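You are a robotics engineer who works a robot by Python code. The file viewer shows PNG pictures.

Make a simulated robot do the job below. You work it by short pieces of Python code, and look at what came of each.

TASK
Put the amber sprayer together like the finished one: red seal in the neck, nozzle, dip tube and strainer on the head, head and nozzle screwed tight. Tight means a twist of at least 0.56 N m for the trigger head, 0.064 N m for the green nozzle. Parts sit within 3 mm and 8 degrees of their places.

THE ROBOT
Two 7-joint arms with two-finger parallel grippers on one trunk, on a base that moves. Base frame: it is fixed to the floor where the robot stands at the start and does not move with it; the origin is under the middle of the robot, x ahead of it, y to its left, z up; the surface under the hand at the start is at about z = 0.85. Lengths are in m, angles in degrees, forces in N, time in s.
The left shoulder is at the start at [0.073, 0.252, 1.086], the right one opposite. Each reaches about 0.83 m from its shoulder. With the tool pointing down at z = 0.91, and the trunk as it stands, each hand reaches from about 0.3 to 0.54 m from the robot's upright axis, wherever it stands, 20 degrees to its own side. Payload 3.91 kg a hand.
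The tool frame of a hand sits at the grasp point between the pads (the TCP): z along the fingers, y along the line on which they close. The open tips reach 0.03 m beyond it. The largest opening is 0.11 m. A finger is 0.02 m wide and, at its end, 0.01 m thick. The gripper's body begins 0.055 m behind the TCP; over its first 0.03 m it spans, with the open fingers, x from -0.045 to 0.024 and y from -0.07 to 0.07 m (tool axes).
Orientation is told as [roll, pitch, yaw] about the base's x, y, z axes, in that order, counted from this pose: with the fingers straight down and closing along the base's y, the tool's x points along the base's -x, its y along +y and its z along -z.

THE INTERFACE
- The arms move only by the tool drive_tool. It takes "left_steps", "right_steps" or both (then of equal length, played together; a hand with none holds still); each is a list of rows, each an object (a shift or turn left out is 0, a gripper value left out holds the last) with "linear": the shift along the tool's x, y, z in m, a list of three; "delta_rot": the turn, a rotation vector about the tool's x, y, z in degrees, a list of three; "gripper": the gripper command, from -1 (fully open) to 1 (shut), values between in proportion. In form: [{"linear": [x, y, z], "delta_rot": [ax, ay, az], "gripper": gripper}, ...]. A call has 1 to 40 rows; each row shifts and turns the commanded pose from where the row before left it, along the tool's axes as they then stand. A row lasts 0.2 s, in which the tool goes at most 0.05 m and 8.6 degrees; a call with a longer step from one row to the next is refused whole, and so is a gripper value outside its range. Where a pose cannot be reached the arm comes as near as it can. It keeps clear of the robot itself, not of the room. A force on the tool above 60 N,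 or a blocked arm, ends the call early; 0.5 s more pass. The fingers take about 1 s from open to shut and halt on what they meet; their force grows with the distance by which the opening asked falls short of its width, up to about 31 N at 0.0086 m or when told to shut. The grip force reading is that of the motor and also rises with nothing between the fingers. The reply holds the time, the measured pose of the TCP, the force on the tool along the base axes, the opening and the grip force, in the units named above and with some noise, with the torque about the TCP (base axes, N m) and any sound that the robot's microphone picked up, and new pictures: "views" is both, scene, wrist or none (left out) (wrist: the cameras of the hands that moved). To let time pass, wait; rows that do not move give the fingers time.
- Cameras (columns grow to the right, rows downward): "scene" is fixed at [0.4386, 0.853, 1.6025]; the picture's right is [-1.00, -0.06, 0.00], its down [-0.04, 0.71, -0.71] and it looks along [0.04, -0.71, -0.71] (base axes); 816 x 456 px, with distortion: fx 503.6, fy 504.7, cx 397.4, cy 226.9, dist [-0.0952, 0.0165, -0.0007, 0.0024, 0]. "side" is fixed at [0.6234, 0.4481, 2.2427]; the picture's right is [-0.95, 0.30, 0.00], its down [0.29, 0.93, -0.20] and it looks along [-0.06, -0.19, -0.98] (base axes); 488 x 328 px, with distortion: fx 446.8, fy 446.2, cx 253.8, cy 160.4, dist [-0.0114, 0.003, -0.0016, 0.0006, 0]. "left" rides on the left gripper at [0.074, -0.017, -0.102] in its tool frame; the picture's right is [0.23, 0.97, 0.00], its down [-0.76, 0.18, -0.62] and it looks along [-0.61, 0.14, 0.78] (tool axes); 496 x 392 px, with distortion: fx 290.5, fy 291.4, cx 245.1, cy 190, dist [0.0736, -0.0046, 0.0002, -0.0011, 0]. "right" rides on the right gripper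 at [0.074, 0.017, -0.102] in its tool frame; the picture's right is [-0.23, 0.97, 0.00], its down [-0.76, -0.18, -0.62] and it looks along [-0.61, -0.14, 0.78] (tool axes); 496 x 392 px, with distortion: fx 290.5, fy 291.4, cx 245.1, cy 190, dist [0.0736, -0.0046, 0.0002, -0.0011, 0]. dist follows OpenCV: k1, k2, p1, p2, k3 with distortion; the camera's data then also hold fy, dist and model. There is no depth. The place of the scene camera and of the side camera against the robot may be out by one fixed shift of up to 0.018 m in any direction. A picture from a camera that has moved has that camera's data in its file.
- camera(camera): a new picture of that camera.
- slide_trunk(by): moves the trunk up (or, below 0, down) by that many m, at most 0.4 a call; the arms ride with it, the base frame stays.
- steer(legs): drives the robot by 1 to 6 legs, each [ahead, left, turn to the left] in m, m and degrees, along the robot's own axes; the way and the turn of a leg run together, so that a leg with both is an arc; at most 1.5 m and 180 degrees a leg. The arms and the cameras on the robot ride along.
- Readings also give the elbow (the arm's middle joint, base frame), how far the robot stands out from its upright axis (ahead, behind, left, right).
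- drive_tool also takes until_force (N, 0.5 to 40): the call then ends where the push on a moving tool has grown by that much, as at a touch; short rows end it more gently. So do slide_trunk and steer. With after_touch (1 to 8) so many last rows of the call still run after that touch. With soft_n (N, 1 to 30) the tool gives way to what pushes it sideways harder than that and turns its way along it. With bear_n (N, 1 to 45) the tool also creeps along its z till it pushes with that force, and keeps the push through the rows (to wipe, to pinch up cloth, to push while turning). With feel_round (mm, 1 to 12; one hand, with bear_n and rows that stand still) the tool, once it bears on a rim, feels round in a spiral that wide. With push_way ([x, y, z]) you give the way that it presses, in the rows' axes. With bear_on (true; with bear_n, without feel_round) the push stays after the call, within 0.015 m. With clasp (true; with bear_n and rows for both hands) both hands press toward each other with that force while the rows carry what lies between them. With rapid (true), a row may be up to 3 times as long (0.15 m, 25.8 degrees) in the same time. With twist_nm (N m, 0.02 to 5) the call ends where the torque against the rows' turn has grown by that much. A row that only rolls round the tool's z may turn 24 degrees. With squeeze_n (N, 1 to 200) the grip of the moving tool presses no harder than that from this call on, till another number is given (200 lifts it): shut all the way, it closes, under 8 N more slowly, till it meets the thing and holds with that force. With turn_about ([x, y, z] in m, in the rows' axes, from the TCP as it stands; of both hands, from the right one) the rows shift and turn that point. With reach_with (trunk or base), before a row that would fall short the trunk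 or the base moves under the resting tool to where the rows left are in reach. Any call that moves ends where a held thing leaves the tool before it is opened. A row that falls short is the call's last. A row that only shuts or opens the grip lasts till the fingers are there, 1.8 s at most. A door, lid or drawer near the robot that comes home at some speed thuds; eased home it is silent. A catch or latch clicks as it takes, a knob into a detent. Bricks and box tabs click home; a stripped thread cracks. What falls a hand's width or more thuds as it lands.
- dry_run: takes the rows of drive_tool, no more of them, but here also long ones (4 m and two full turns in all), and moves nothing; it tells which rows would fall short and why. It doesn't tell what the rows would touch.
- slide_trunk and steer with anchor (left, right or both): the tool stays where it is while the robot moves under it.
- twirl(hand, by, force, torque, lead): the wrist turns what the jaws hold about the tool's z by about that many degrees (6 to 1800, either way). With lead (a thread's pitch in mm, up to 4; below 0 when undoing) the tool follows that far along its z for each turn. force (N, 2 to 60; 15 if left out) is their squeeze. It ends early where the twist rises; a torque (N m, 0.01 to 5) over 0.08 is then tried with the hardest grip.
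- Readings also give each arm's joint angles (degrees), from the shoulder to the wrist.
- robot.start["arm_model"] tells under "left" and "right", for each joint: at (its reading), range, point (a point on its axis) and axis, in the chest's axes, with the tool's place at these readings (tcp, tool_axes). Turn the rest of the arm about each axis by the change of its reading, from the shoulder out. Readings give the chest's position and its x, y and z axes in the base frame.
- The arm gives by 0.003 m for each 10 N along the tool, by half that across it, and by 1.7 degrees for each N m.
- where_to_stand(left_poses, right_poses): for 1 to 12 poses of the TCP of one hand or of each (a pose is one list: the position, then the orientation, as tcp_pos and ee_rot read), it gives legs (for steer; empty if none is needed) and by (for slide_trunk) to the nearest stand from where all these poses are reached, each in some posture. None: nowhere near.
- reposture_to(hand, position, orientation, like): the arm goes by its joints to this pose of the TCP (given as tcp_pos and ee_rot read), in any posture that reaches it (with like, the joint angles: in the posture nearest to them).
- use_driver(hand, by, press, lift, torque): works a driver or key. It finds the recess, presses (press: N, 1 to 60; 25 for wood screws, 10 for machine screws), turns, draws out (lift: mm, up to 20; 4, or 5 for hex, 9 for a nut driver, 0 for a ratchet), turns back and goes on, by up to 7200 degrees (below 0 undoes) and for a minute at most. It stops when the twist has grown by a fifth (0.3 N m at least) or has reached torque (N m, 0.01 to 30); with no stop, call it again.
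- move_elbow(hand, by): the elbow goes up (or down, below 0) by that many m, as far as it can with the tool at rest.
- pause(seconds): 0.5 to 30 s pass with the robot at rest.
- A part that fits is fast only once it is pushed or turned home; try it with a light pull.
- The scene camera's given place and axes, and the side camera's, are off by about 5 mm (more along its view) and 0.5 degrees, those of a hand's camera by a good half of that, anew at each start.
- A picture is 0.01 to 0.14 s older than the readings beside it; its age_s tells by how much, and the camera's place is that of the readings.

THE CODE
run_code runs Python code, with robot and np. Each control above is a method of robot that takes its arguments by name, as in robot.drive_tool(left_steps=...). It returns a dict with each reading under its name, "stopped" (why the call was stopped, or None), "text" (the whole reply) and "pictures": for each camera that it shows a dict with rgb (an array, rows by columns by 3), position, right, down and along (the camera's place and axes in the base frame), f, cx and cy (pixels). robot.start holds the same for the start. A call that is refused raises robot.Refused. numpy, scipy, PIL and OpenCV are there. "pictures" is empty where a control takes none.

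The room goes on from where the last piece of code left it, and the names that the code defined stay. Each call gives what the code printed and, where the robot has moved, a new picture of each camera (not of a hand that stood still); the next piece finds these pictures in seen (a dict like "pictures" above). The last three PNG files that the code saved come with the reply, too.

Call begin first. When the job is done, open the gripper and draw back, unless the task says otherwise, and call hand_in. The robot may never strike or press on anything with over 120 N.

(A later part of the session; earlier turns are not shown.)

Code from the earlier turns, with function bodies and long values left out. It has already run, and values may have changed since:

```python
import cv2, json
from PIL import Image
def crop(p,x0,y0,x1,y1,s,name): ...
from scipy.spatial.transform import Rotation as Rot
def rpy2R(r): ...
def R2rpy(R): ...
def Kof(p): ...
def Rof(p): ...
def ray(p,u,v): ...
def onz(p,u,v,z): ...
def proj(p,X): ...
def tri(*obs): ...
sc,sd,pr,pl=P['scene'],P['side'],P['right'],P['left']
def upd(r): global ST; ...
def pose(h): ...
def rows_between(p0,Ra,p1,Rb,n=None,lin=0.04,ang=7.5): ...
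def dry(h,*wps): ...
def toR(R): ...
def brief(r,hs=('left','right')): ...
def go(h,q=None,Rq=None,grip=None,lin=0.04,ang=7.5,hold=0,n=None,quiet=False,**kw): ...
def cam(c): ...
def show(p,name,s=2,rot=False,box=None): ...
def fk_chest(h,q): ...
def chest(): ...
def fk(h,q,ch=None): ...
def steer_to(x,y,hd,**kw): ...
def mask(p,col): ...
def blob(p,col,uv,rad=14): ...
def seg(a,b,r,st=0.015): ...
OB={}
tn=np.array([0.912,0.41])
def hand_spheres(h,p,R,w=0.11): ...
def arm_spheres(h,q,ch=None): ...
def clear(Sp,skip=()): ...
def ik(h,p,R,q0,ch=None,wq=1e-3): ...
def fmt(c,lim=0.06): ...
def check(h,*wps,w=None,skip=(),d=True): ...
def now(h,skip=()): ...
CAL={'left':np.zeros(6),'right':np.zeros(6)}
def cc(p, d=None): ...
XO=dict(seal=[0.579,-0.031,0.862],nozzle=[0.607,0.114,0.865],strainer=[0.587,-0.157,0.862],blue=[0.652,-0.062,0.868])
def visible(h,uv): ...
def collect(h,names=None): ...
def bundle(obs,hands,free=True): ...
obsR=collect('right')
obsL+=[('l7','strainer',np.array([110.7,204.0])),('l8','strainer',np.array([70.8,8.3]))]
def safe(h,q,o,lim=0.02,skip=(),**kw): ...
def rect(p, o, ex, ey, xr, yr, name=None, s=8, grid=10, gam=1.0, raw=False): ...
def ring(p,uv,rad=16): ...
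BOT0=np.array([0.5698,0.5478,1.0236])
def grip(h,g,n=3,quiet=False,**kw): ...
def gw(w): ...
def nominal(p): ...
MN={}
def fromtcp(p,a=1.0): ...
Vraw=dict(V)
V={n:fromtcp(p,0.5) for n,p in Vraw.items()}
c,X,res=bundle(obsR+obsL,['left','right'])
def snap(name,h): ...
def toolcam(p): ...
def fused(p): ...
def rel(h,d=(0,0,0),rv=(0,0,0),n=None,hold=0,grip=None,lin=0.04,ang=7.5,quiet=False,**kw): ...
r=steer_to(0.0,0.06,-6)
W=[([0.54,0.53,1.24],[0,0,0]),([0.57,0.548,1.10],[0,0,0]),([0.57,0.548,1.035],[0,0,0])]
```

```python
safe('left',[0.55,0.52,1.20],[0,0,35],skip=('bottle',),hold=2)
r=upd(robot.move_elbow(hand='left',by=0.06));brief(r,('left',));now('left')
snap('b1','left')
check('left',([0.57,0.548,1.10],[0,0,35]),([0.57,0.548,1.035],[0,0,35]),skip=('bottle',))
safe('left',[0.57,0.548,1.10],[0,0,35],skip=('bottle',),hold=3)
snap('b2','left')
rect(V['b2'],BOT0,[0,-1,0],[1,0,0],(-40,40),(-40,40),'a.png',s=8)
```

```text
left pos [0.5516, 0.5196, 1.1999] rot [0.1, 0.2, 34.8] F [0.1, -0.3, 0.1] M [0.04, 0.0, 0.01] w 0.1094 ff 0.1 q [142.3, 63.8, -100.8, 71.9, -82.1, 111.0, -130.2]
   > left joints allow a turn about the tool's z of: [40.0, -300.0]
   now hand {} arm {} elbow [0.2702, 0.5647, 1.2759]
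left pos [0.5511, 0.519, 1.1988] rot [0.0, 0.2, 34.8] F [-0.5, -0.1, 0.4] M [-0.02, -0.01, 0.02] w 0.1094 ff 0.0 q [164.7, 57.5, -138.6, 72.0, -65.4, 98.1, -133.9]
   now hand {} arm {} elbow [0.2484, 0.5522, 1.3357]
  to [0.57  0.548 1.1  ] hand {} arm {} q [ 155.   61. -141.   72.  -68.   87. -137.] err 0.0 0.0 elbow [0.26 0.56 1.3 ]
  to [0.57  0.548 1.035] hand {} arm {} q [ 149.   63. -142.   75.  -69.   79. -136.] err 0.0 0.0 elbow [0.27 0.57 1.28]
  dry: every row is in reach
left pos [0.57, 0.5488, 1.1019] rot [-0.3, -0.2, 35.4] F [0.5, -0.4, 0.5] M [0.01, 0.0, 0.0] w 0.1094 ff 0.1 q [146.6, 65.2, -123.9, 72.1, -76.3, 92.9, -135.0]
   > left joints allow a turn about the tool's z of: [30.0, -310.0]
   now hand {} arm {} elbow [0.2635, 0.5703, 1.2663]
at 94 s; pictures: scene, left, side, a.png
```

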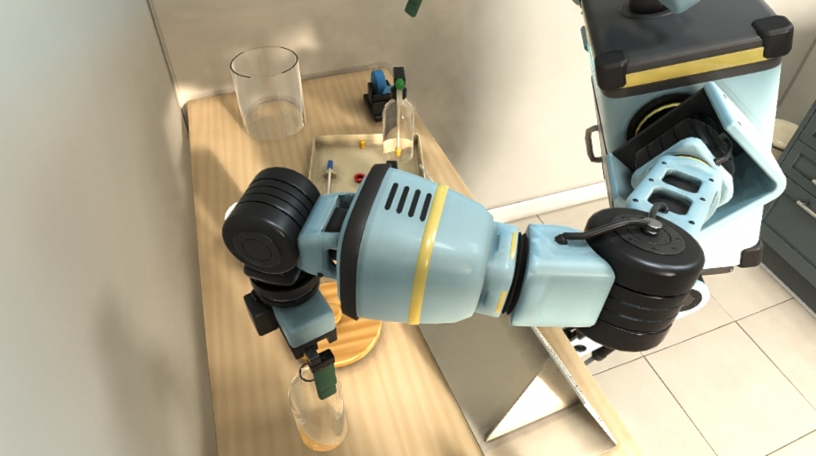

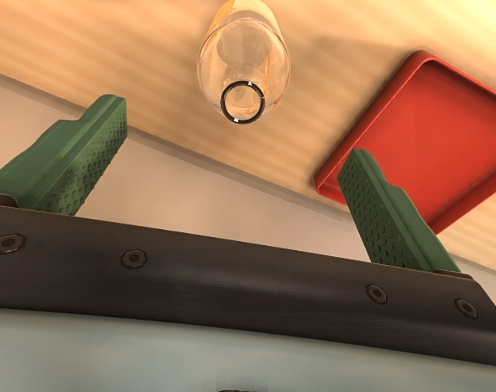

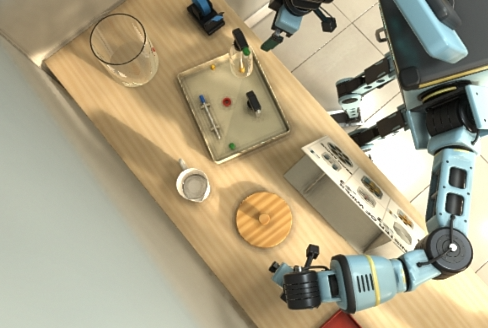

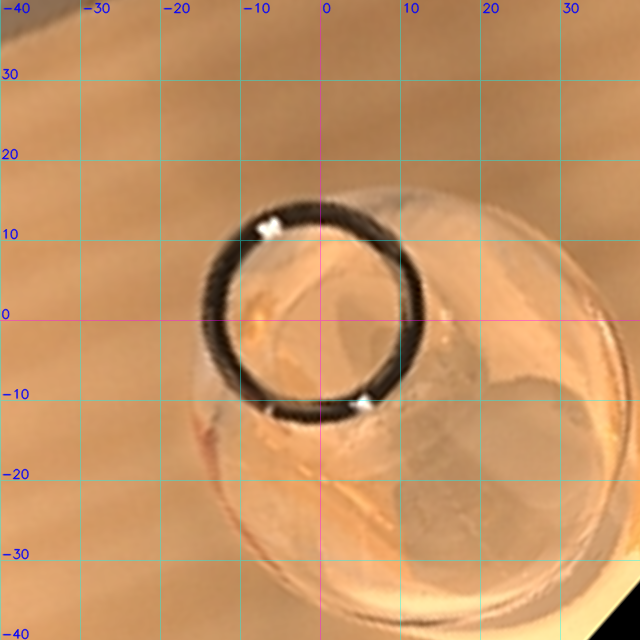

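```python
r=upd(robot.move_elbow(hand='left',by=0.04));now('left')
grip('left',gw(0.06),1,True)
safe('left',[0.5706,0.5486,1.038],[0,0,35],skip=('bottle',),hold=3,lin=0.025)
snap('b3','left');print(fused(V['b3'])[0])
rect(V['b3'],BOT0,[0,-1,0],[1,0,0],(-40,40),(-40,40),'a.png',s=8)
```

```text
now hand {'bottle': 0.057} arm {} elbow [0.2626, 0.5582, 1.3034]
left pos [0.5708, 0.5488, 1.0387] rot [0.4, -0.2, 34.8] F [-0.8, 0.5, -0.9] M [-0.03, 0.01, 0.01] w 0.0601 ff 0.1 q [144.3, 64.9, -133.5, 74.6, -73.8, 82.1, -135.2]
   > left joints allow a turn about the tool's z of: [30.0, -310.0]
   now hand {} arm {} elbow [0.259, 0.5739, 1.264]
[0.5705 0.5489 1.0382]
at 98 s; pictures: scene, left, side, a.png
```

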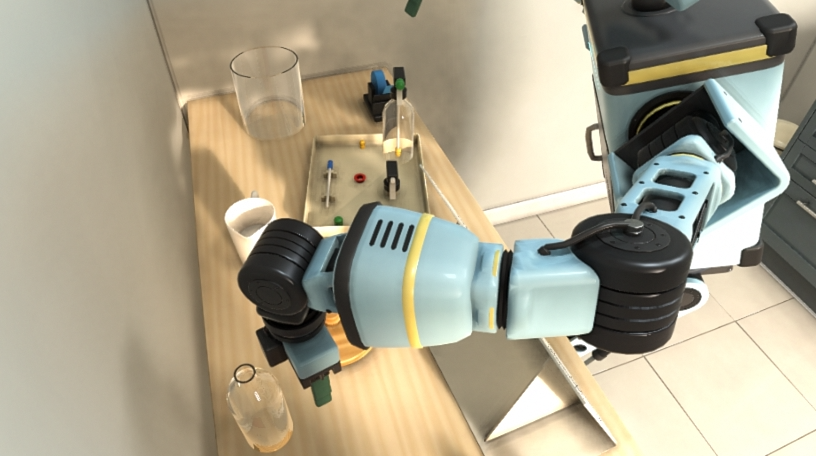

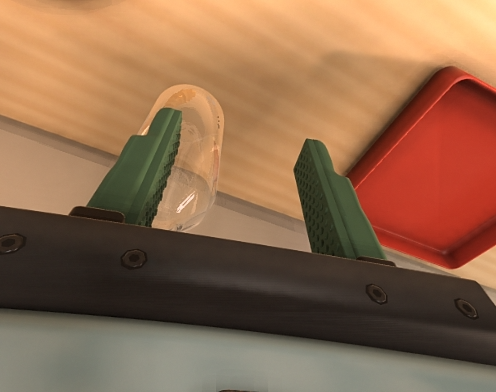

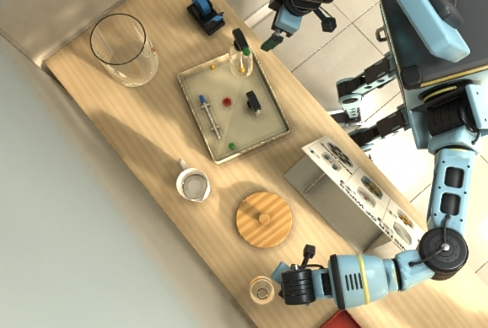

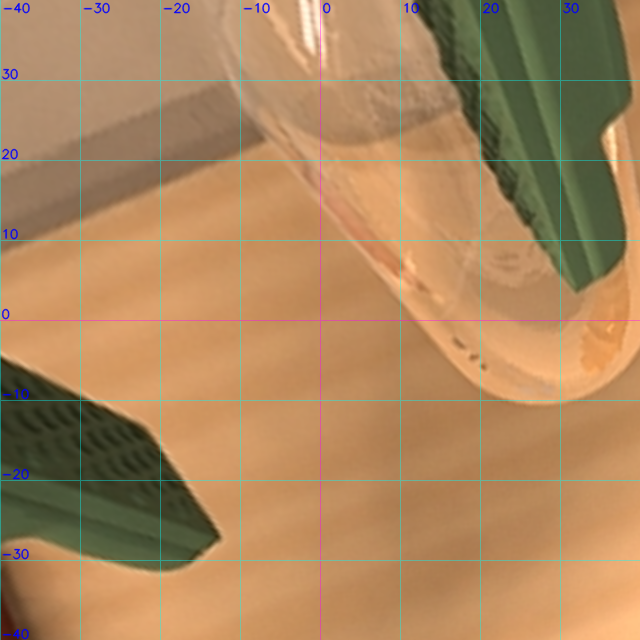

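```python
print(r['text'])
safe('left',[0.5706,0.5486,1.12],[0,0,35],skip=('bottle',),hold=3,lin=0.025)
snap('b4','left')
s1=cam('scene');s2=cam('side')
d=np.abs(s2['rgb'].astype(int)-sd['rgb']).sum(2).clip(0,255).astype(np.uint8)
Image.fromarray(cv2.resize(d,None,fx=2,fy=2)).save('a.png')
print(onz(s1,245,373,1.035),onz(sc,310,372,1.035))
```

```text
t: 95.7
left_tcp_pos: [0.5697, 0.549, 1.101]
left_ee_rot: [-0.3, -0.2, 35.4]
left_force: [0.2, 0.0, -0.3]
left_moment: [0.02, 0.03, 0.0]
left_grip_width: 0.1094
left_finger_force: 0.1
left_joint angles: [157.7, 59.8, -145.5, 72.1, -65.4, 84.8, -137.6]
left_elbow: [0.2626, 0.5582, 1.3034]
right_tcp_pos: [0.4325, -0.0334, 1.2844]
right_ee_rot: [1.5, -21.8, -34.9]
right_force: [-0.7, -0.6, -0.2]
right_moment: [0.0, 0.0, 0.01]
right_grip_width: 0.1099
right_finger_force: 0.1
right_joint angles: [139.5, 12.8, -75.4, 93.2, -81.6, 114.5, -71.4]
right_elbow: [0.3077, -0.2793, 1.3527]
trunk travel left (down, up): [-0.447, 0.067]
robot x, y, heading: [0.0094, 0.0515, -6.8]
stands out: [0.554, 0.28, 0.62, 0.362]
chest position: [0.0371, 0.0507, 1.1963]
chest axes: [[0.9273, -0.1098, -0.3578], [0.1175, 0.9931, 0.0], [0.3553, -0.0421, 0.9338]]
left pos [0.5692, 0.548, 1.1202] rot [0.0, 0.1, 34.8] F [-0.5, 1.1, -0.2] M [0.02, -0.03, 0.0] w 0.0601 ff 0.1 q [147.3, 64.2, -122.8, 70.4, -76.0, 95.6, -136.0]
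   > left joints allow a turn about the tool's z of: [30.0, -310.0]
   now hand {} arm {} elbow [0.2607, 0.5687, 1.2746]
[0.6486 0.5569 1.035 ] [0.5669 0.5491 1.035 ]
at 100 s; pictures: scene, left, side, a.png
```

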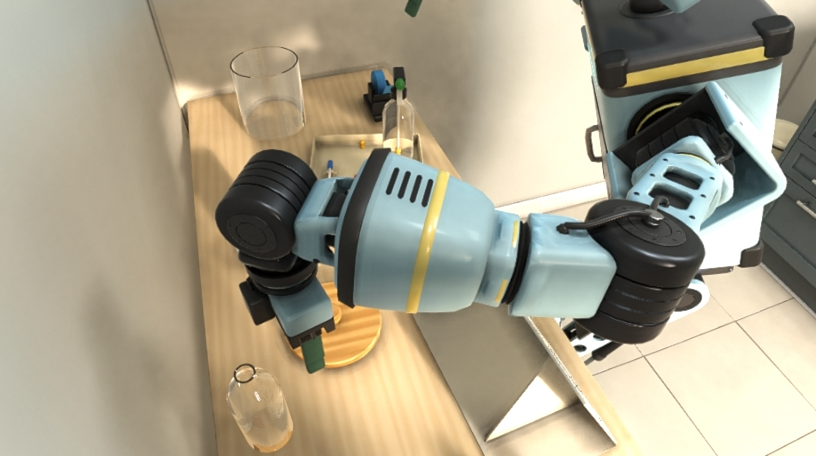

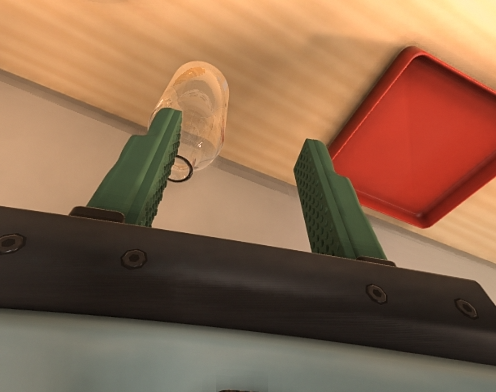

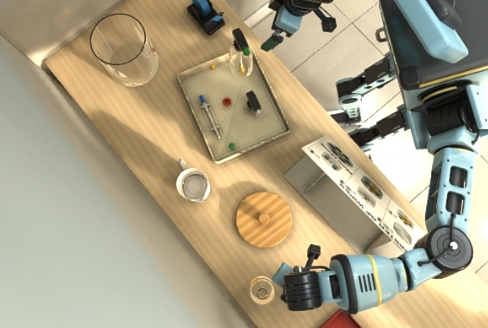

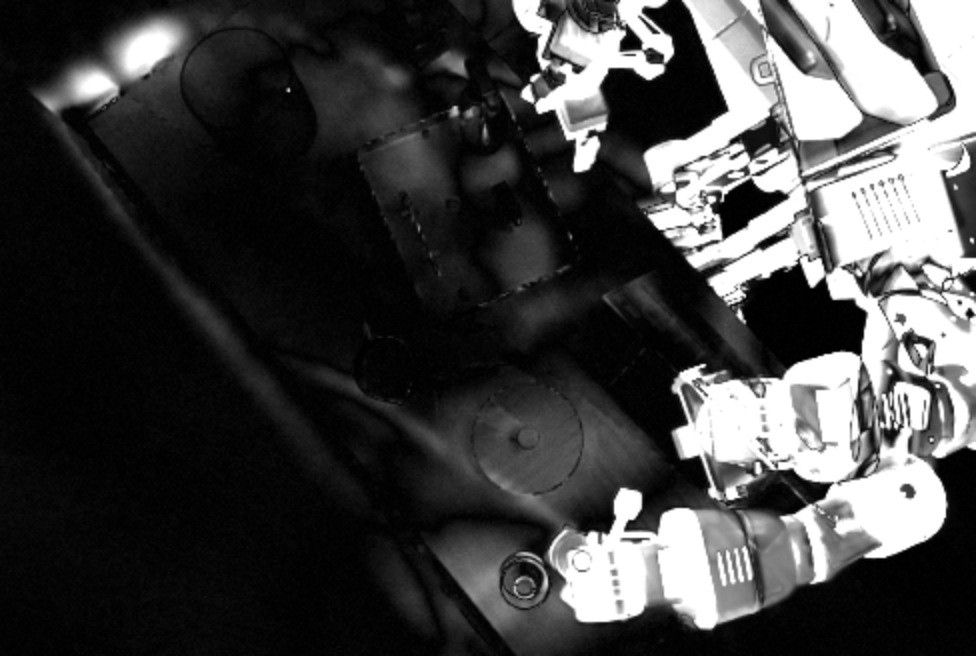

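```python
for uv in [(300,196),(20,79),(240,167)]:
    x=onz(cc(V['b4']),*uv,0.85);print(x,x[:2]@tn)
BOT1=BOT0+np.array([0.001,0.001,0])+onz(s1,245,373,1.035)-onz(sc,310,372,1.035);print(BOT1,BOT1[:2]@tn)
OB['bottle']=np.array(seg([*BOT1[:2],0.88],[*BOT1[:2],0.98],0.036))
Rb=rpy2R([0,-22,24]);zb=Rb[:,2]
gp=BOT1+np.array([0,0,-0.008])-zb*0.020
print(gp)
check('left',(gp+[0,0,0.08],Rb),(gp,Rb),skip=('bottle',),w=0.07)
```

```text
[0.6586 0.7861 0.85  ] 0.9229540986793874
[0.8046 0.4087 0.85  ] 0.9014048982394588
[0.6933 0.6774 0.85  ] 0.9100786211385055
[0.6525 0.5566 1.0236] 0.8232425764704926
[0.6456 0.5535 1.0341]
  to [0.6456 0.5535 1.1141] hand {'backwall': 0.044} arm {} q [ 144.   63. -123.   72.  -89.   75. -142.] err 0.0 0.0 elbow [0.27 0.56 1.27]
  to [0.6456 0.5535 1.0341] hand {'backwall': 0.044} arm {'card': 0.045} q [ 137.   64. -125.   75.  -91.   65. -138.] err 0.0 0.0 elbow [0.28 0.57 1.25]
  dry: every row is in reach
at 100 s; pictures: scene, side
```

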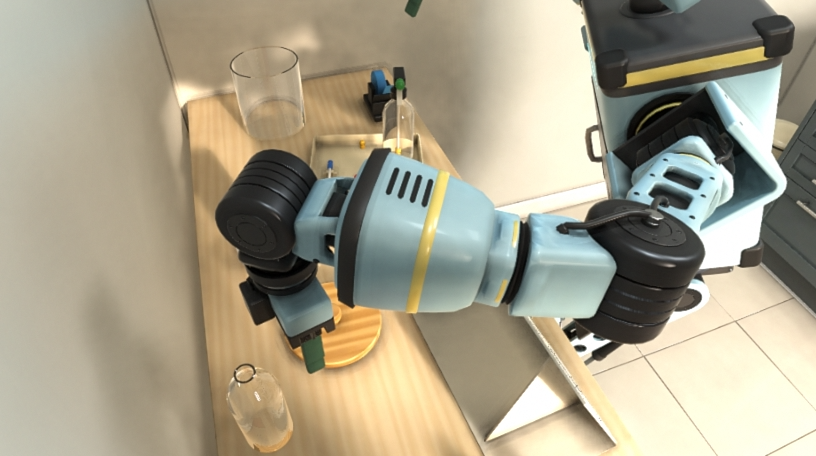

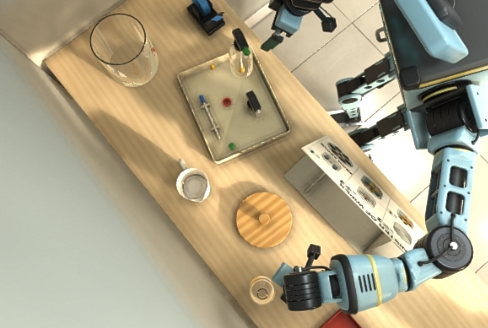

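```python
Rb=rpy2R([0,-18,24]);zb=Rb[:,2];gp=BOT1+np.array([0,0,-0.007])-zb*0.021
safe('left',gp+[0,0,0.07],Rb,skip=('bottle',),hold=3,lin=0.025,grip=gw(0.07))
snap('b5','left')
rect(V['b5'],BOT1,[0,-1,0],[1,0,0],(-40,40),(-40,40),'a.png',s=8)
```

```text
left pos [0.6471, 0.5557, 1.1058] rot [0.0, -18.1, 24.1] F [-0.3, -0.1, 0.3] M [0.03, -0.04, 0.01] w 0.0702 ff 0.1 q [144.8, 60.0, -125.1, 67.6, -83.4, 76.0, -145.3]
   > left joints allow a turn about the tool's z of: [20.0, -320.0]
   now hand {'backwall': 0.035} arm {} elbow [0.2821, 0.5535, 1.2707]
at 102 s; pictures: scene, left, side, a.png
```

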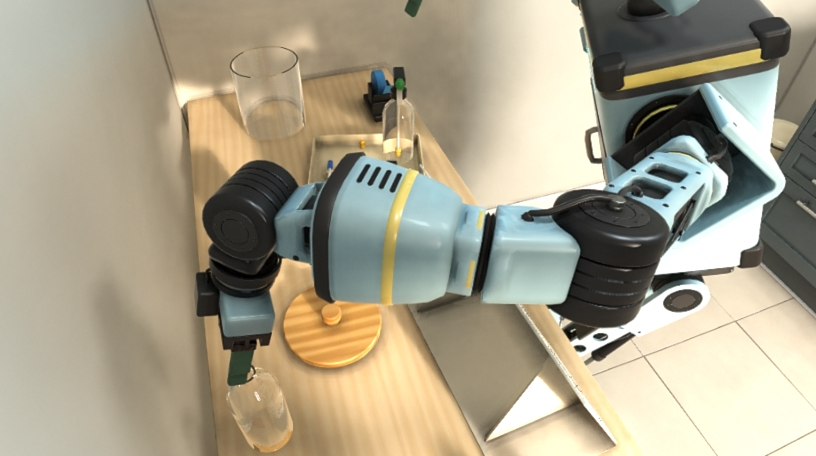

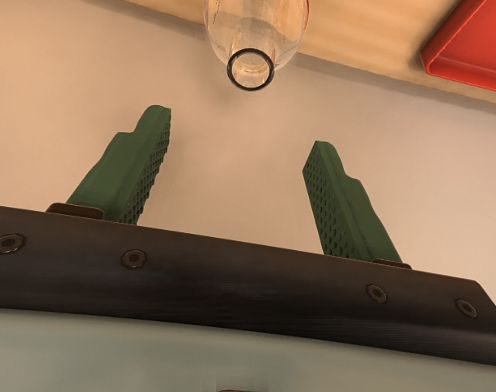

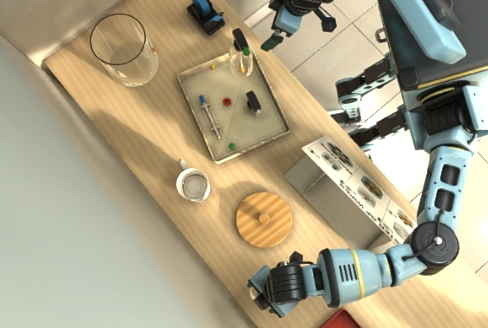

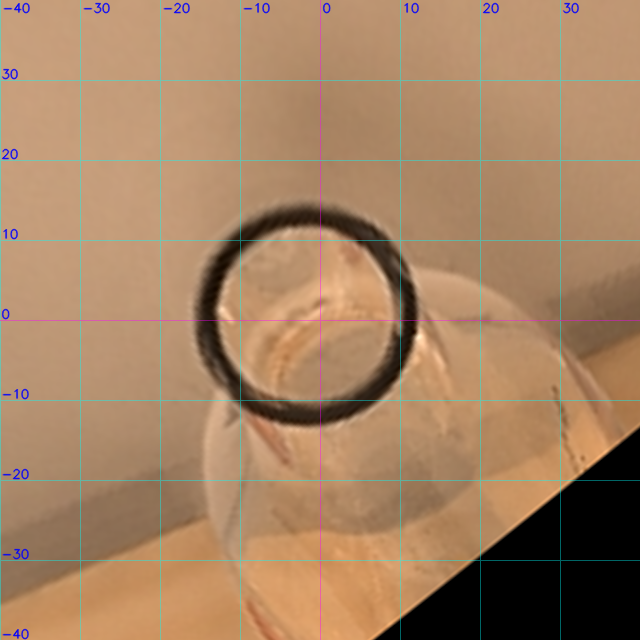

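```python
BOT1=BOT1+[0.0006,0.0017,0];gp=BOT1+np.array([0,0,-0.007])-zb*0.021
r=upd(robot.move_elbow(hand='left',by=0.03))
safe('left',gp,Rb,skip=('bottle',),hold=3,lin=0.01,until_force=4)
snap('b6','left');print(fused(V['b6'])[0],gp)
rect(V['b6'],BOT1,[0,-1,0],[1,0,0],(-40,40),(-40,40),'a.png',s=8)
```

```text
left pos [0.6462, 0.5554, 1.0371] rot [0.0, -18.1, 24.1] F [0.1, -0.6, -0.6] M [-0.04, 0.0, -0.01] w 0.0702 ff 0.1 q [142.2, 61.2, -130.7, 71.2, -83.1, 67.2, -142.6]
   > left joints allow a turn about the tool's z of: [30.0, -310.0]
   now hand {'backwall': 0.036} arm {'card': 0.048} elbow [0.288, 0.5581, 1.2504]
[0.6465 0.5549 1.037 ] [0.6471 0.5556 1.0366]
at 106 s; pictures: scene, left, side, a.png
```

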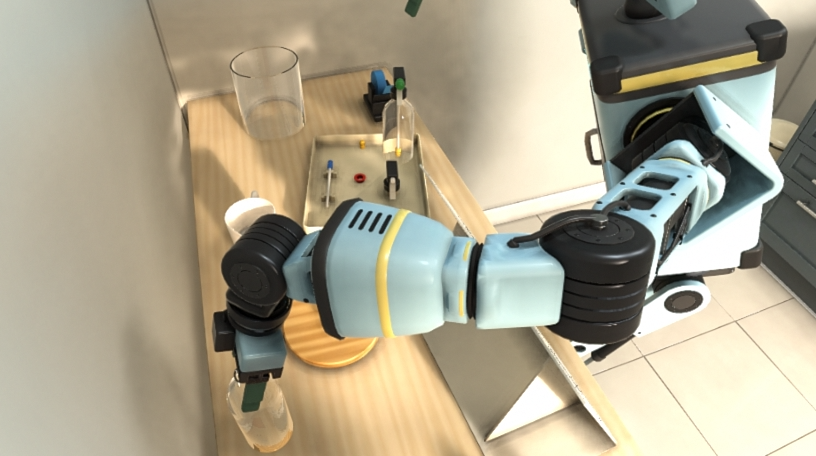

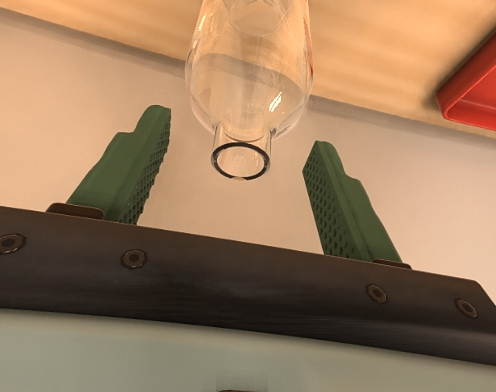

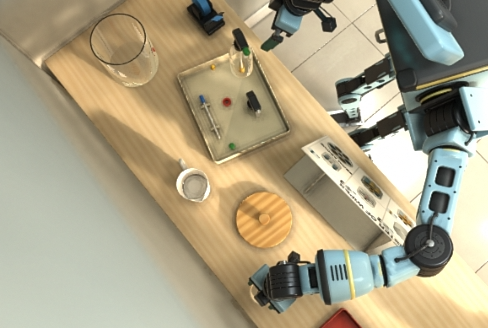

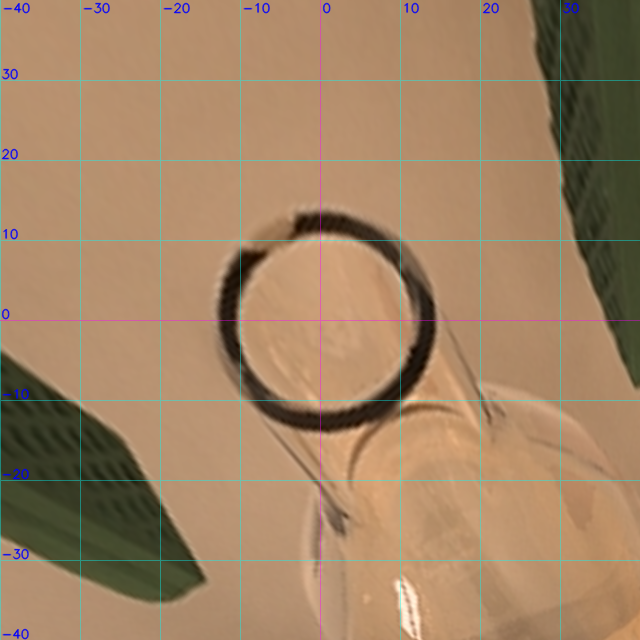

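```python
grip('left',gw(0.036),1,True)
grip('left',1,3,squeeze_n=25)
r=rel('left',[-0.003,0,0.03],lin=0.01,hold=5);print(r['left_mean force'] if 'left_mean force' in r else r.keys())
snap('b7','left')
```

```text
left pos [0.6462, 0.5553, 1.0372] rot [0.0, -18.1, 24.1] F [0.6, -0.8, 0.2] M [0.0, -0.02, -0.01] w 0.0271 ff 23.4 q [142.2, 61.2, -130.7, 71.2, -83.1, 67.2, -142.6]
   > left joints allow a turn about the tool's z of: [30.0, -310.0]
left pos [0.6443, 0.5556, 1.0675] rot [0.0, -18.1, 24.1] F [-0.3, -0.3, -2.8] M [-0.03, 0.03, 0.02] w 0.0271 ff 23.2 q [141.2, 61.9, -125.1, 70.6, -85.1, 72.1, -143.1]
   > left joints allow a turn about the tool's z of: [20.0, -310.0]
[0.07, -0.33, -2.02]
at 111 s; pictures: scene, left, side
```

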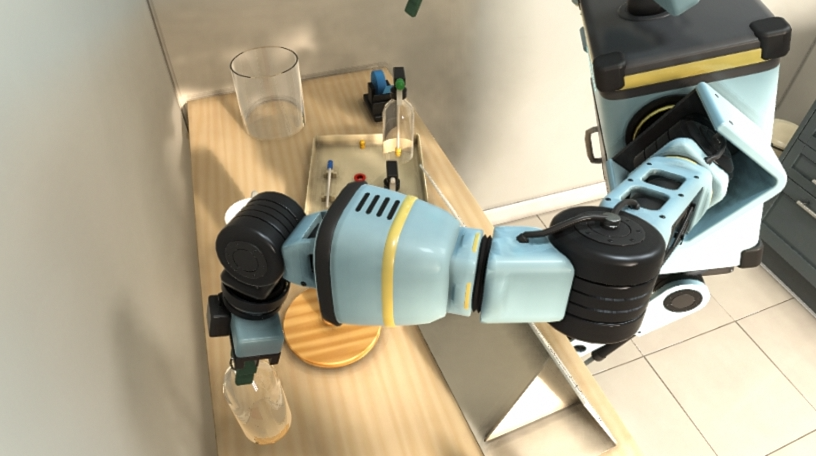

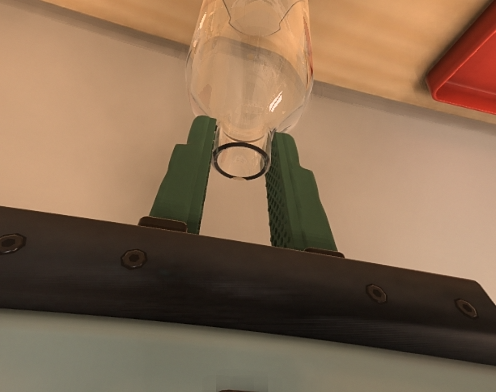

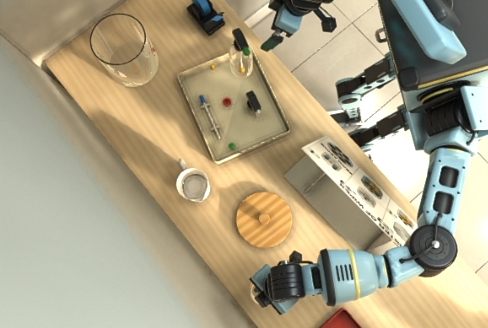

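```python
OB.pop('bottle')
pb,Rb_=fused(V['b6']);BINT=Rb_.T@(np.array([0.6529,0.5575,1.0236])-pb)
def held_clear(h):
    p,R=pose(h);n=p+R@BINT;print('   bottle neck',n,fmt(clear(np.array(seg(n-[0,0,0.14],n-[0,0,0.04],0.036))),0.1))
safe('left',[0.63,0.55,1.21],Rb,lin=0.025);held_clear('left')
safe('left',[0.585,0.38,1.21],[0,-18,10],lin=0.025);held_clear('left')
r=steer_to(0.01,-0.16,-6);held_clear('left');now('left');now('right')
```

```text
left pos [0.629, 0.5488, 1.2108] rot [0.0, -18.1, 24.1] F [-0.2, 0.6, -2.7] M [0.01, 0.02, 0.02] w 0.0271 ff 23.5 q [152.0, 57.5, -118.6, 63.3, -84.1, 89.8, -147.9]
   > left joints allow a turn about the tool's z of: [20.0, -320.0]
   now hand {'backwall': 0.054} arm {} elbow [0.2803, 0.5455, 1.3046]
   bottle neck [0.6354 0.5514 1.1974] {'backwall': 0.038}
left pos [0.5853, 0.3805, 1.2104] rot [0.0, -17.7, 9.8] F [0.5, 0.0, -2.8] M [-0.01, 0.04, 0.01] w 0.0271 ff 23.5 q [152.4, 56.2, -111.6, 90.9, -81.3, 91.0, -132.0]
   > left joints allow a turn about the tool's z of: [40.0, -300.0]
   now hand {} arm {} elbow [0.2839, 0.5385, 1.3121]
   bottle neck [0.5921 0.3814 1.1969] {}
t: 116.3
left_tcp_pos: [0.5864, 0.1638, 1.2102]
left_ee_rot: [0.1, -17.6, 9.8]
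left_force: [-0.4, -0.1, -2.6]
left_moment: [0.0, 0.0, 0.02]
left_grip_width: 0.0271
left_finger_force: 23.2
left_joint angles: [152.4, 56.2, -111.6, 90.9, -81.3, 91.1, -132.0]
left_elbow: [0.2838, 0.3226, 1.3126]
right_tcp_pos: [0.4321, -0.2509, 1.2846]
right_ee_rot: [1.5, -21.6, -34.9]
right_force: [0.6, -0.3, -0.7]
right_moment: [0.06, -0.02, 0.02]
right_grip_width: 0.1099
right_finger_force: 0.0
right_joint angles: [140.8, 12.7, -75.1, 92.7, -81.1, 114.8, -71.6]
right_elbow: [0.3059, -0.4923, 1.3524]
trunk travel left (down, up): [-0.443, 0.071]
robot x, y, heading: [0.0103, -0.1655, -6.6]
stands out: [0.564, 0.28, 0.586, 0.363]
chest position: [0.0403, -0.1661, 1.1917]
chest axes: [[0.9229, -0.1098, -0.3689], [0.1185, 0.993, 0.001], [0.3662, -0.0447, 0.9294]]
   bottle neck [0.5932 0.1647 1.1967] {'jug': 0.083}
   now hand {} arm {} elbow [0.2838, 0.3226, 1.3126]
   now hand {} arm {} elbow [0.3059, -0.4923, 1.3524]
at 116 s; pictures: scene, right, left, side
```

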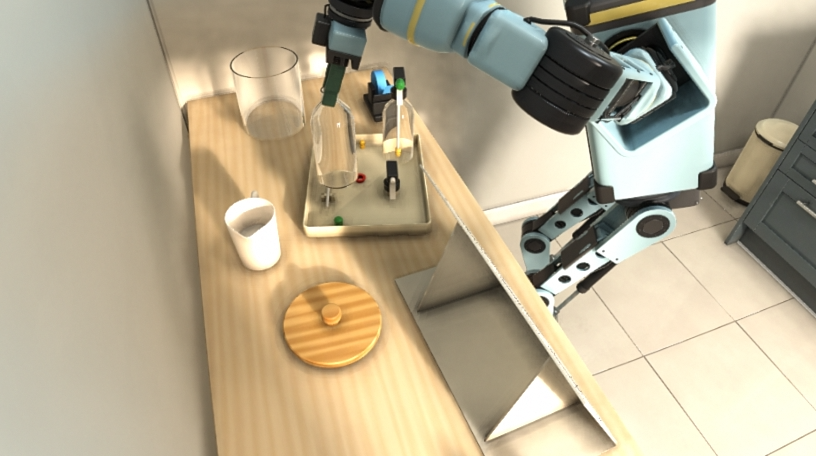

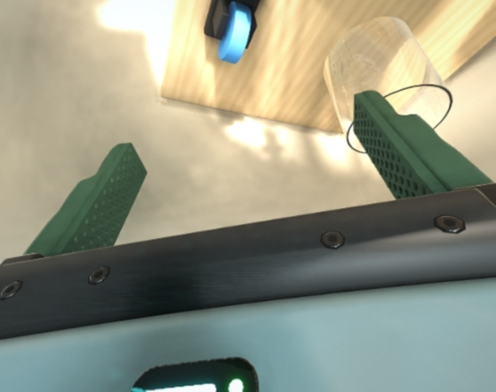

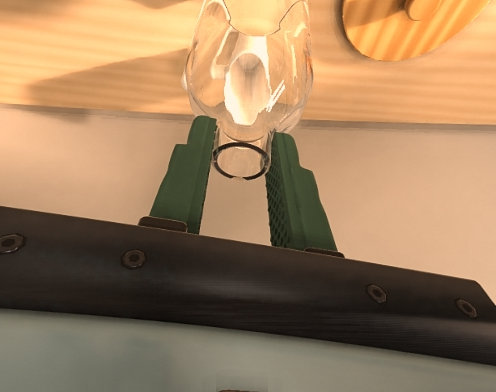

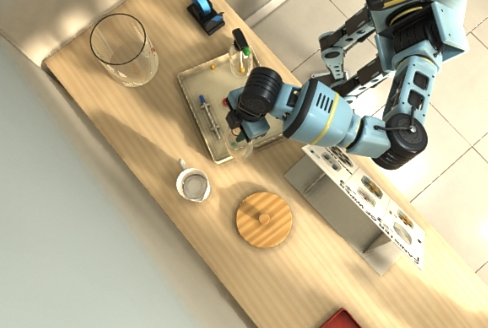

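```python
safe('left',[0.56,0.06,1.20],[0,-18,0],lin=0.025);held_clear('left')
r=steer_to(-0.175,-0.165,-6.6);held_clear('left');now('left');now('right')
Rb=rpy2R([0,-18.1,0]);BW=np.array([0.368,0.058,1.0236]);gp=BW-Rb@BINT
check('left',(gp+[0,0,0.10],Rb),(gp,Rb))
```

```text
left pos [0.5597, 0.0594, 1.1997] rot [0.2, -18.0, 0.1] F [0.0, 0.7, -3.4] M [0.04, -0.01, -0.04] w 0.0271 ff 23.1 q [151.4, 49.1, -108.8, 100.1, -78.1, 87.2, -125.2]
   > left joints allow a turn about the tool's z of: [40.0, -300.0]
   now hand {} arm {} elbow [0.3046, 0.2939, 1.3246]
   bottle neck [0.5666 0.0592 1.1862] {'head': 0.094, 'fin': 0.098}
t: 119.6
left_tcp_pos: [0.3729, 0.0606, 1.1985]
left_ee_rot: [0.1, -18.0, 0.2]
left_force: [0.5, 0.0, -1.8]
left_moment: [0.04, -0.01, 0.01]
left_grip_width: 0.0271
left_finger_force: 22.6
left_joint angles: [151.3, 49.1, -108.8, 100.0, -78.2, 87.1, -125.2]
left_elbow: [0.1224, 0.2935, 1.3275]
right_tcp_pos: [0.2461, -0.249, 1.2845]
right_ee_rot: [1.5, -21.8, -34.8]
right_force: [-0.8, 0.1, 0.1]
right_moment: [-0.01, -0.01, 0.02]
right_grip_width: 0.1099
right_finger_force: 0.0
right_joint angles: [141.3, 12.6, -74.9, 92.5, -81.0, 115.1, -71.6]
right_elbow: [0.1218, -0.4947, 1.3493]
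trunk travel left (down, up): [-0.441, 0.073]
robot x, y, heading: [-0.1765, -0.1606, -6.7]
stands out: [0.547, 0.28, 0.561, 0.362]
chest position: [-0.1454, -0.1642, 1.1894]
chest axes: [[0.9216, -0.1085, -0.3727], [0.1169, 0.9931, -0.0001], [0.3701, -0.0435, 0.928]]
   bottle neck [0.3798 0.0604 1.185 ] {}
   now hand {} arm {} elbow [0.1224, 0.2935, 1.3275]
   now hand {} arm {} elbow [0.1218, -0.4947, 1.3493]
  to [0.3611 0.0583 1.137 ] hand {} arm {} q [ 147.   52. -112.  109.  -84.   81. -120.] err 0.0 0.0 elbow [0.12 0.31 1.3 ]
  to [0.3611 0.0583 1.037 ] hand {} arm {} q [ 138.   54. -117.  113.  -94.   71. -114.] err 0.0 0.0 elbow [0.13 0.31 1.27]
  dry: every row is in reach
at 120 s; pictures: scene, right, left, side
```

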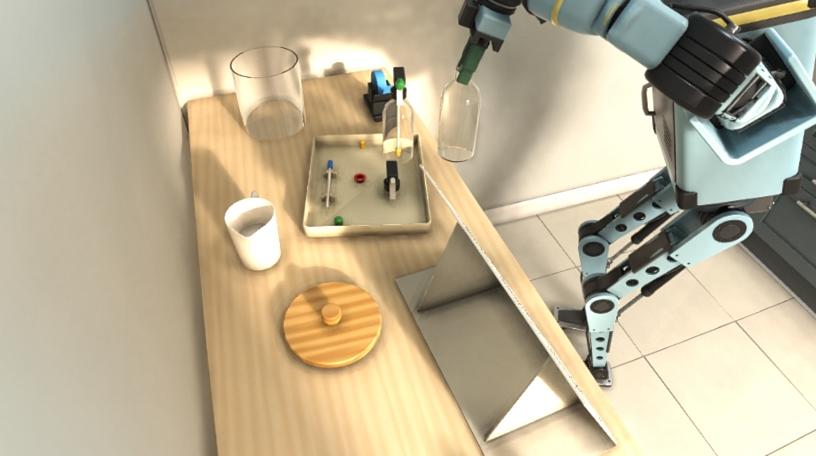

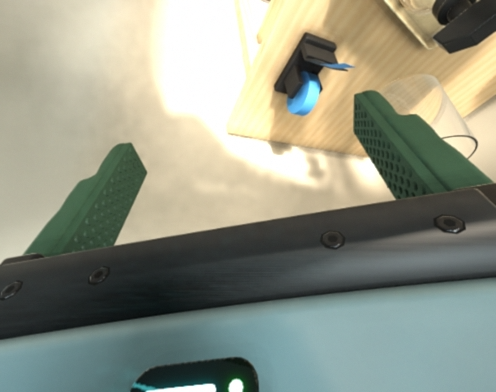

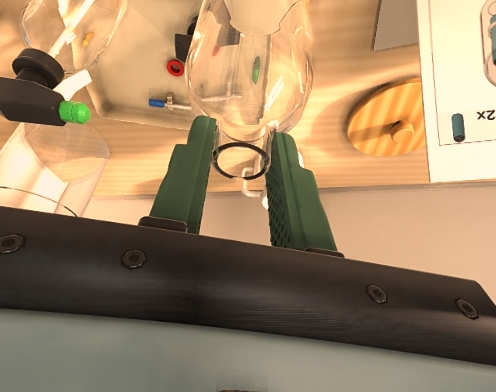

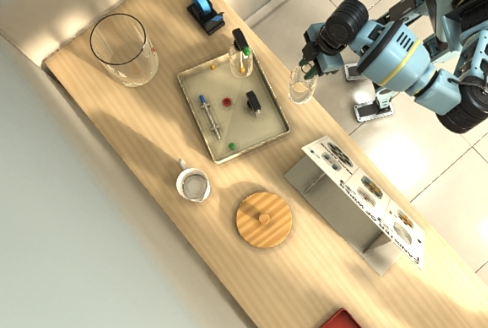

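```python
safe('left',gp+[0,0,0.045],Rb,lin=0.02)
safe('left',gp+[0,0,0.012],Rb,lin=0.005,until_force=3,hold=2);held_clear('left')
s1=cam('scene');s2=cam('side');crop(s1,380,100,520,260,5,'a.png');crop(s2,250,50,350,160,7,'b.png')
```

```text
left pos [0.3625, 0.0572, 1.0807] rot [0.1, -18.1, 0.3] F [0.8, 0.2, -2.4] M [0.01, 0.01, 0.0] w 0.0271 ff 22.6 q [141.7, 53.3, -113.6, 111.6, -89.7, 76.3, -116.4]
   > left joints allow a turn about the tool's z of: [50.0, -290.0]
   now hand {} arm {} elbow [0.1281, 0.3095, 1.2813]
left pos [0.3614, 0.0595, 1.051] rot [0.1, -18.0, -0.3] F [-0.4, 0.3, -2.6] M [0.01, 0.0, 0.0] w 0.0271 ff 23.9 q [141.4, 53.7, -116.9, 113.1, -92.1, 72.8, -115.5]
   > left joints allow a turn about the tool's z of: [50.0, -280.0]
   now hand {} arm {} elbow [0.1283, 0.3139, 1.274]
   bottle neck [0.3683 0.0592 1.0375] {'table': 0.012, 'head': 0.066, 'card': 0.082}
at 123 s; pictures: scene, left, side, a.png, b.png
```

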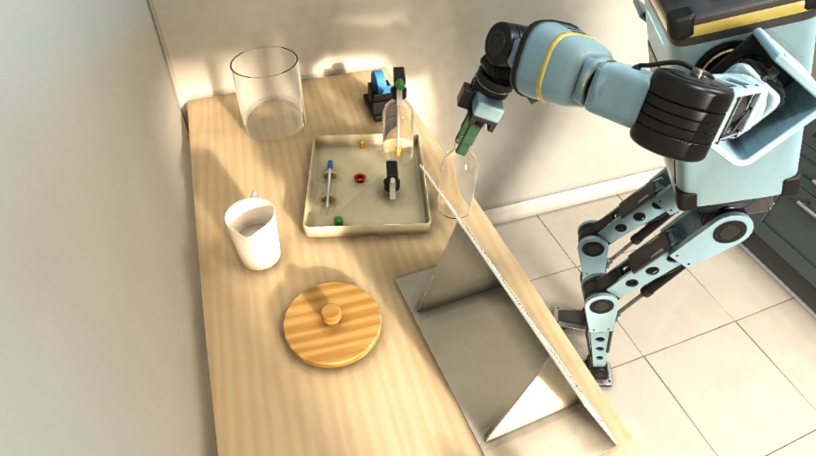

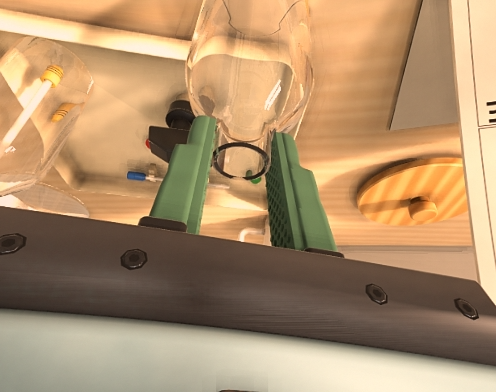

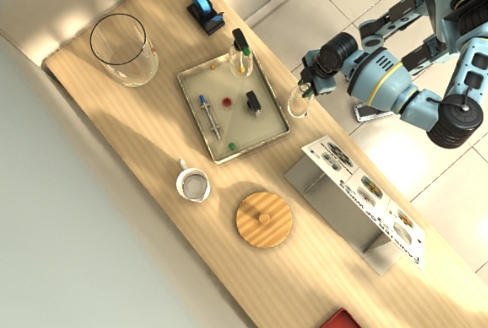

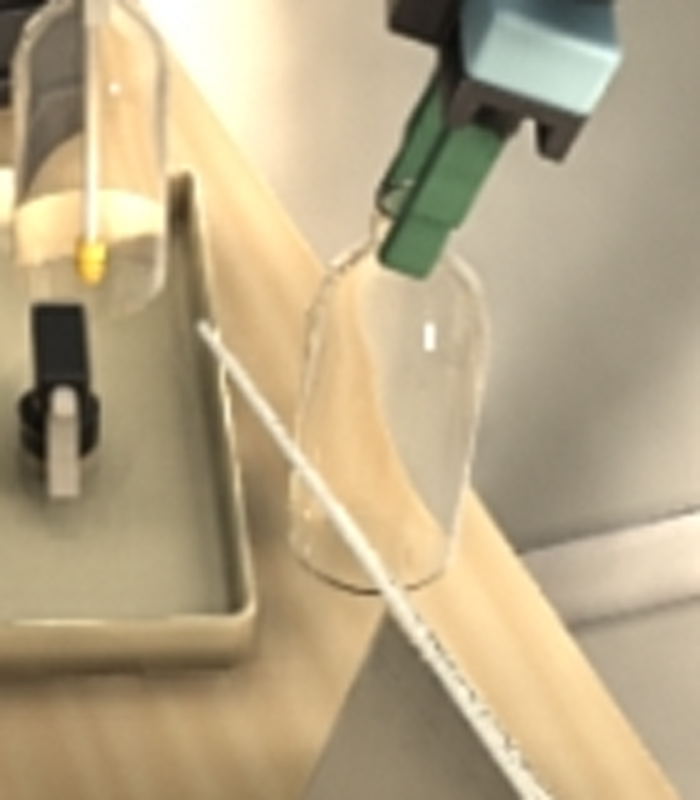

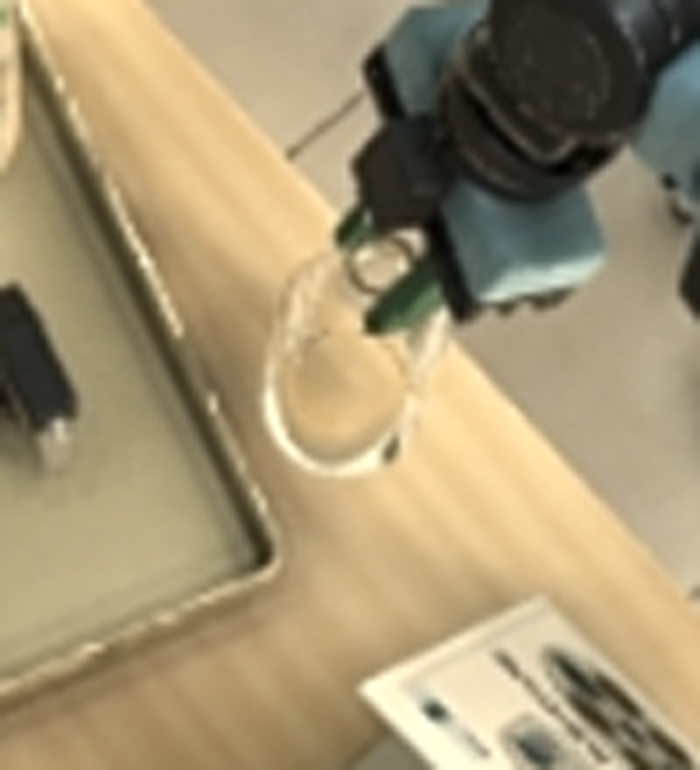

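```python
r=rel('left',[0,0,-0.011],lin=0.004,until_force=2.5)
r=rel('left',[0,0,-0.007],lin=0.001,until_force=2.5)
r=upd(robot.pause(seconds=1));print(r['left_mean force'],r['left_tcp_pos']);held_clear('left')
```

```text
left pos [0.3614, 0.0587, 1.0407] rot [0.1, -18.0, -0.2] F [0.5, -0.2, -2.1] M [-0.02, 0.02, -0.03] w 0.0271 ff 23.0 q [140.2, 53.8, -117.3, 113.5, -93.4, 71.8, -114.7]
   > left joints allow a turn about the tool's z of: [50.0, -280.0]
left pos [0.3601, 0.0584, 1.0369] rot [0.1, -18.0, -0.2] F [-0.5, -0.2, -2.3] M [-0.04, -0.02, -0.01] w 0.0271 ff 23.3 q [139.9, 53.9, -117.4, 113.8, -93.8, 71.7, -114.5]
STOPPED stopped in row 4 (left hand): the force on the tool changed by as much as was asked; the commanded pose now lies on the row's line, as far along as the tool got
   > left joints allow a turn about the tool's z of: [50.0, -280.0]
   > stopped in row 4 (left hand): the force on the tool changed by as much as was asked; the commanded pose now lies on the row's line, as far along as the tool got
[-0.64, -0.11, -2.04] [0.3602, 0.0589, 1.0373]
   bottle neck [0.3671 0.0586 1.0238] {'table': -0.002, 'head': 0.068, 'card': 0.081}
at 127 s; pictures: scene, left, side
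```

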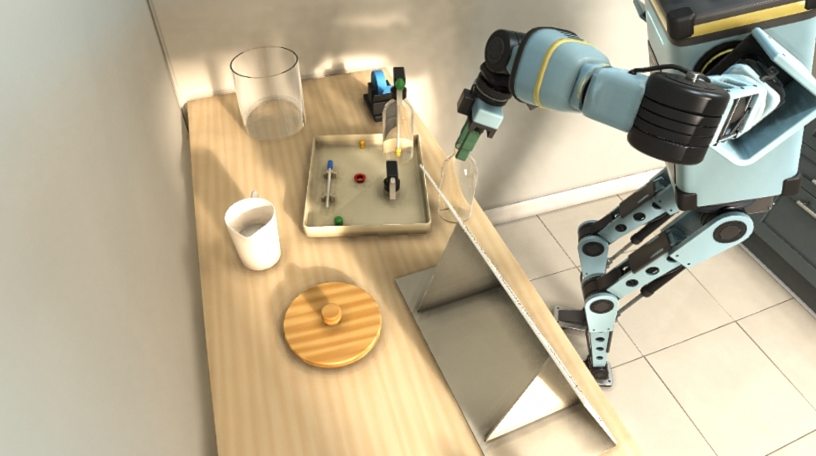

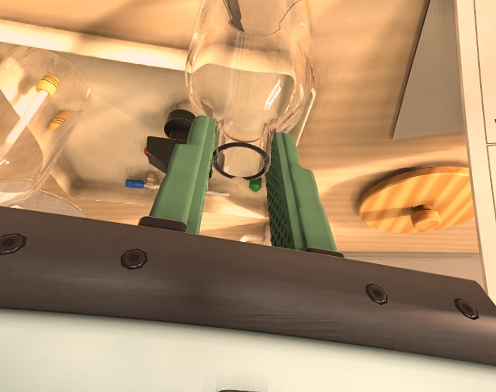

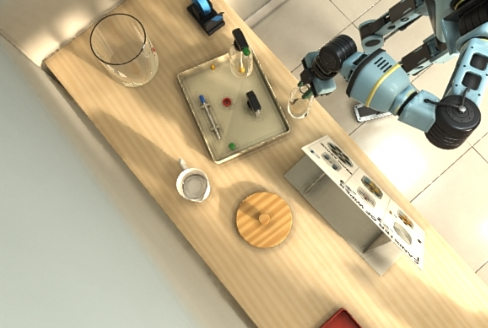

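```python
r=rel('left',[0,0,-0.0007],hold=4);print(r['left_mean force'])
if r['left_mean force'][2]<-1.2:
    r=rel('left',[0,0,-0.0006],hold=4);print(r['left_mean force'])
grip('left',gw(0.034),2,True);grip('left',gw(0.06),2)
rel('left',[0,0,0.06],lin=0.02)
safe('left',[0.368,0.058,1.09],[0,0,0],hold=3);snap('n1','left')
safe('left',[0.368,0.058,1.09],[0,0,80],hold=3);snap('n2','left')
BW=np.array([0.367,0.0586,1.0236])
Image.fromarray(np.hstack([rect(V[n],BW,[0,-1,0],[1,0,0],(-25,25),(-25,25),s=10,grid=5) for n in('n1','n2')])).save('a.png')
```

```text
left pos [0.3601, 0.0589, 1.0373] rot [0.1, -18.0, -0.2] F [-0.2, 0.3, -2.2] M [0.03, 0.02, 0.03] w 0.0271 ff 23.1 q [139.8, 53.7, -117.3, 113.7, -93.8, 71.6, -114.4]
   > left joints allow a turn about the tool's z of: [50.0, -280.0]
[-0.08, -0.21, -1.75]
left pos [0.36, 0.059, 1.0373] rot [0.0, -18.0, -0.2] F [-0.6, 1.1, 1.4] M [0.0, 0.03, 0.02] w 0.0271 ff 23.5 q [139.8, 53.8, -117.3, 113.7, -93.8, 71.6, -114.4]
   > left joints allow a turn about the tool's z of: [50.0, -280.0]
[-0.2, 0.2, 2.29]
left pos [0.36, 0.0591, 1.0374] rot [0.1, -18.0, -0.2] F [0.5, 0.0, -0.6] M [-0.01, 0.02, 0.0] w 0.0603 ff 0.0 q [139.8, 53.8, -117.2, 113.7, -93.8, 71.7, -114.5]
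   > left joints allow a turn about the tool's z of: [50.0, -280.0]
left pos [0.3608, 0.0595, 1.0951] rot [0.1, -17.9, -0.3] F [-0.2, 0.2, 0.1] M [-0.03, 0.01, 0.01] w 0.0603 ff 0.2 q [143.3, 53.4, -114.1, 111.2, -88.0, 76.9, -117.9]
   > left joints allow a turn about the tool's z of: [50.0, -290.0]
left pos [0.3688, 0.0564, 1.0914] rot [-0.3, 0.0, -0.2] F [0.9, 0.0, -0.1] M [-0.03, 0.01, 0.0] w 0.0603 ff 0.0 q [139.0, 46.4, -113.2, 94.9, -71.3, 85.9, -129.4]
   > left joints allow a turn about the tool's z of: [40.0, -310.0]
   now hand {} arm {} elbow [0.1522, 0.2763, 1.2924]
left pos [0.3663, 0.0587, 1.0913] rot [-0.3, -0.2, 80.3] F [0.0, -0.2, 1.0] M [-0.03, 0.02, 0.0] w 0.0603 ff 0.1 q [144.1, 44.7, -121.2, 95.4, -68.1, 81.6, -50.3]
   > left joints allow a turn about the tool's z of: [120.0, -230.0]
   now hand {} arm {} elbow [0.1459, 0.2713, 1.3145]
at 137 s; pictures: scene, left, side, a.png
```

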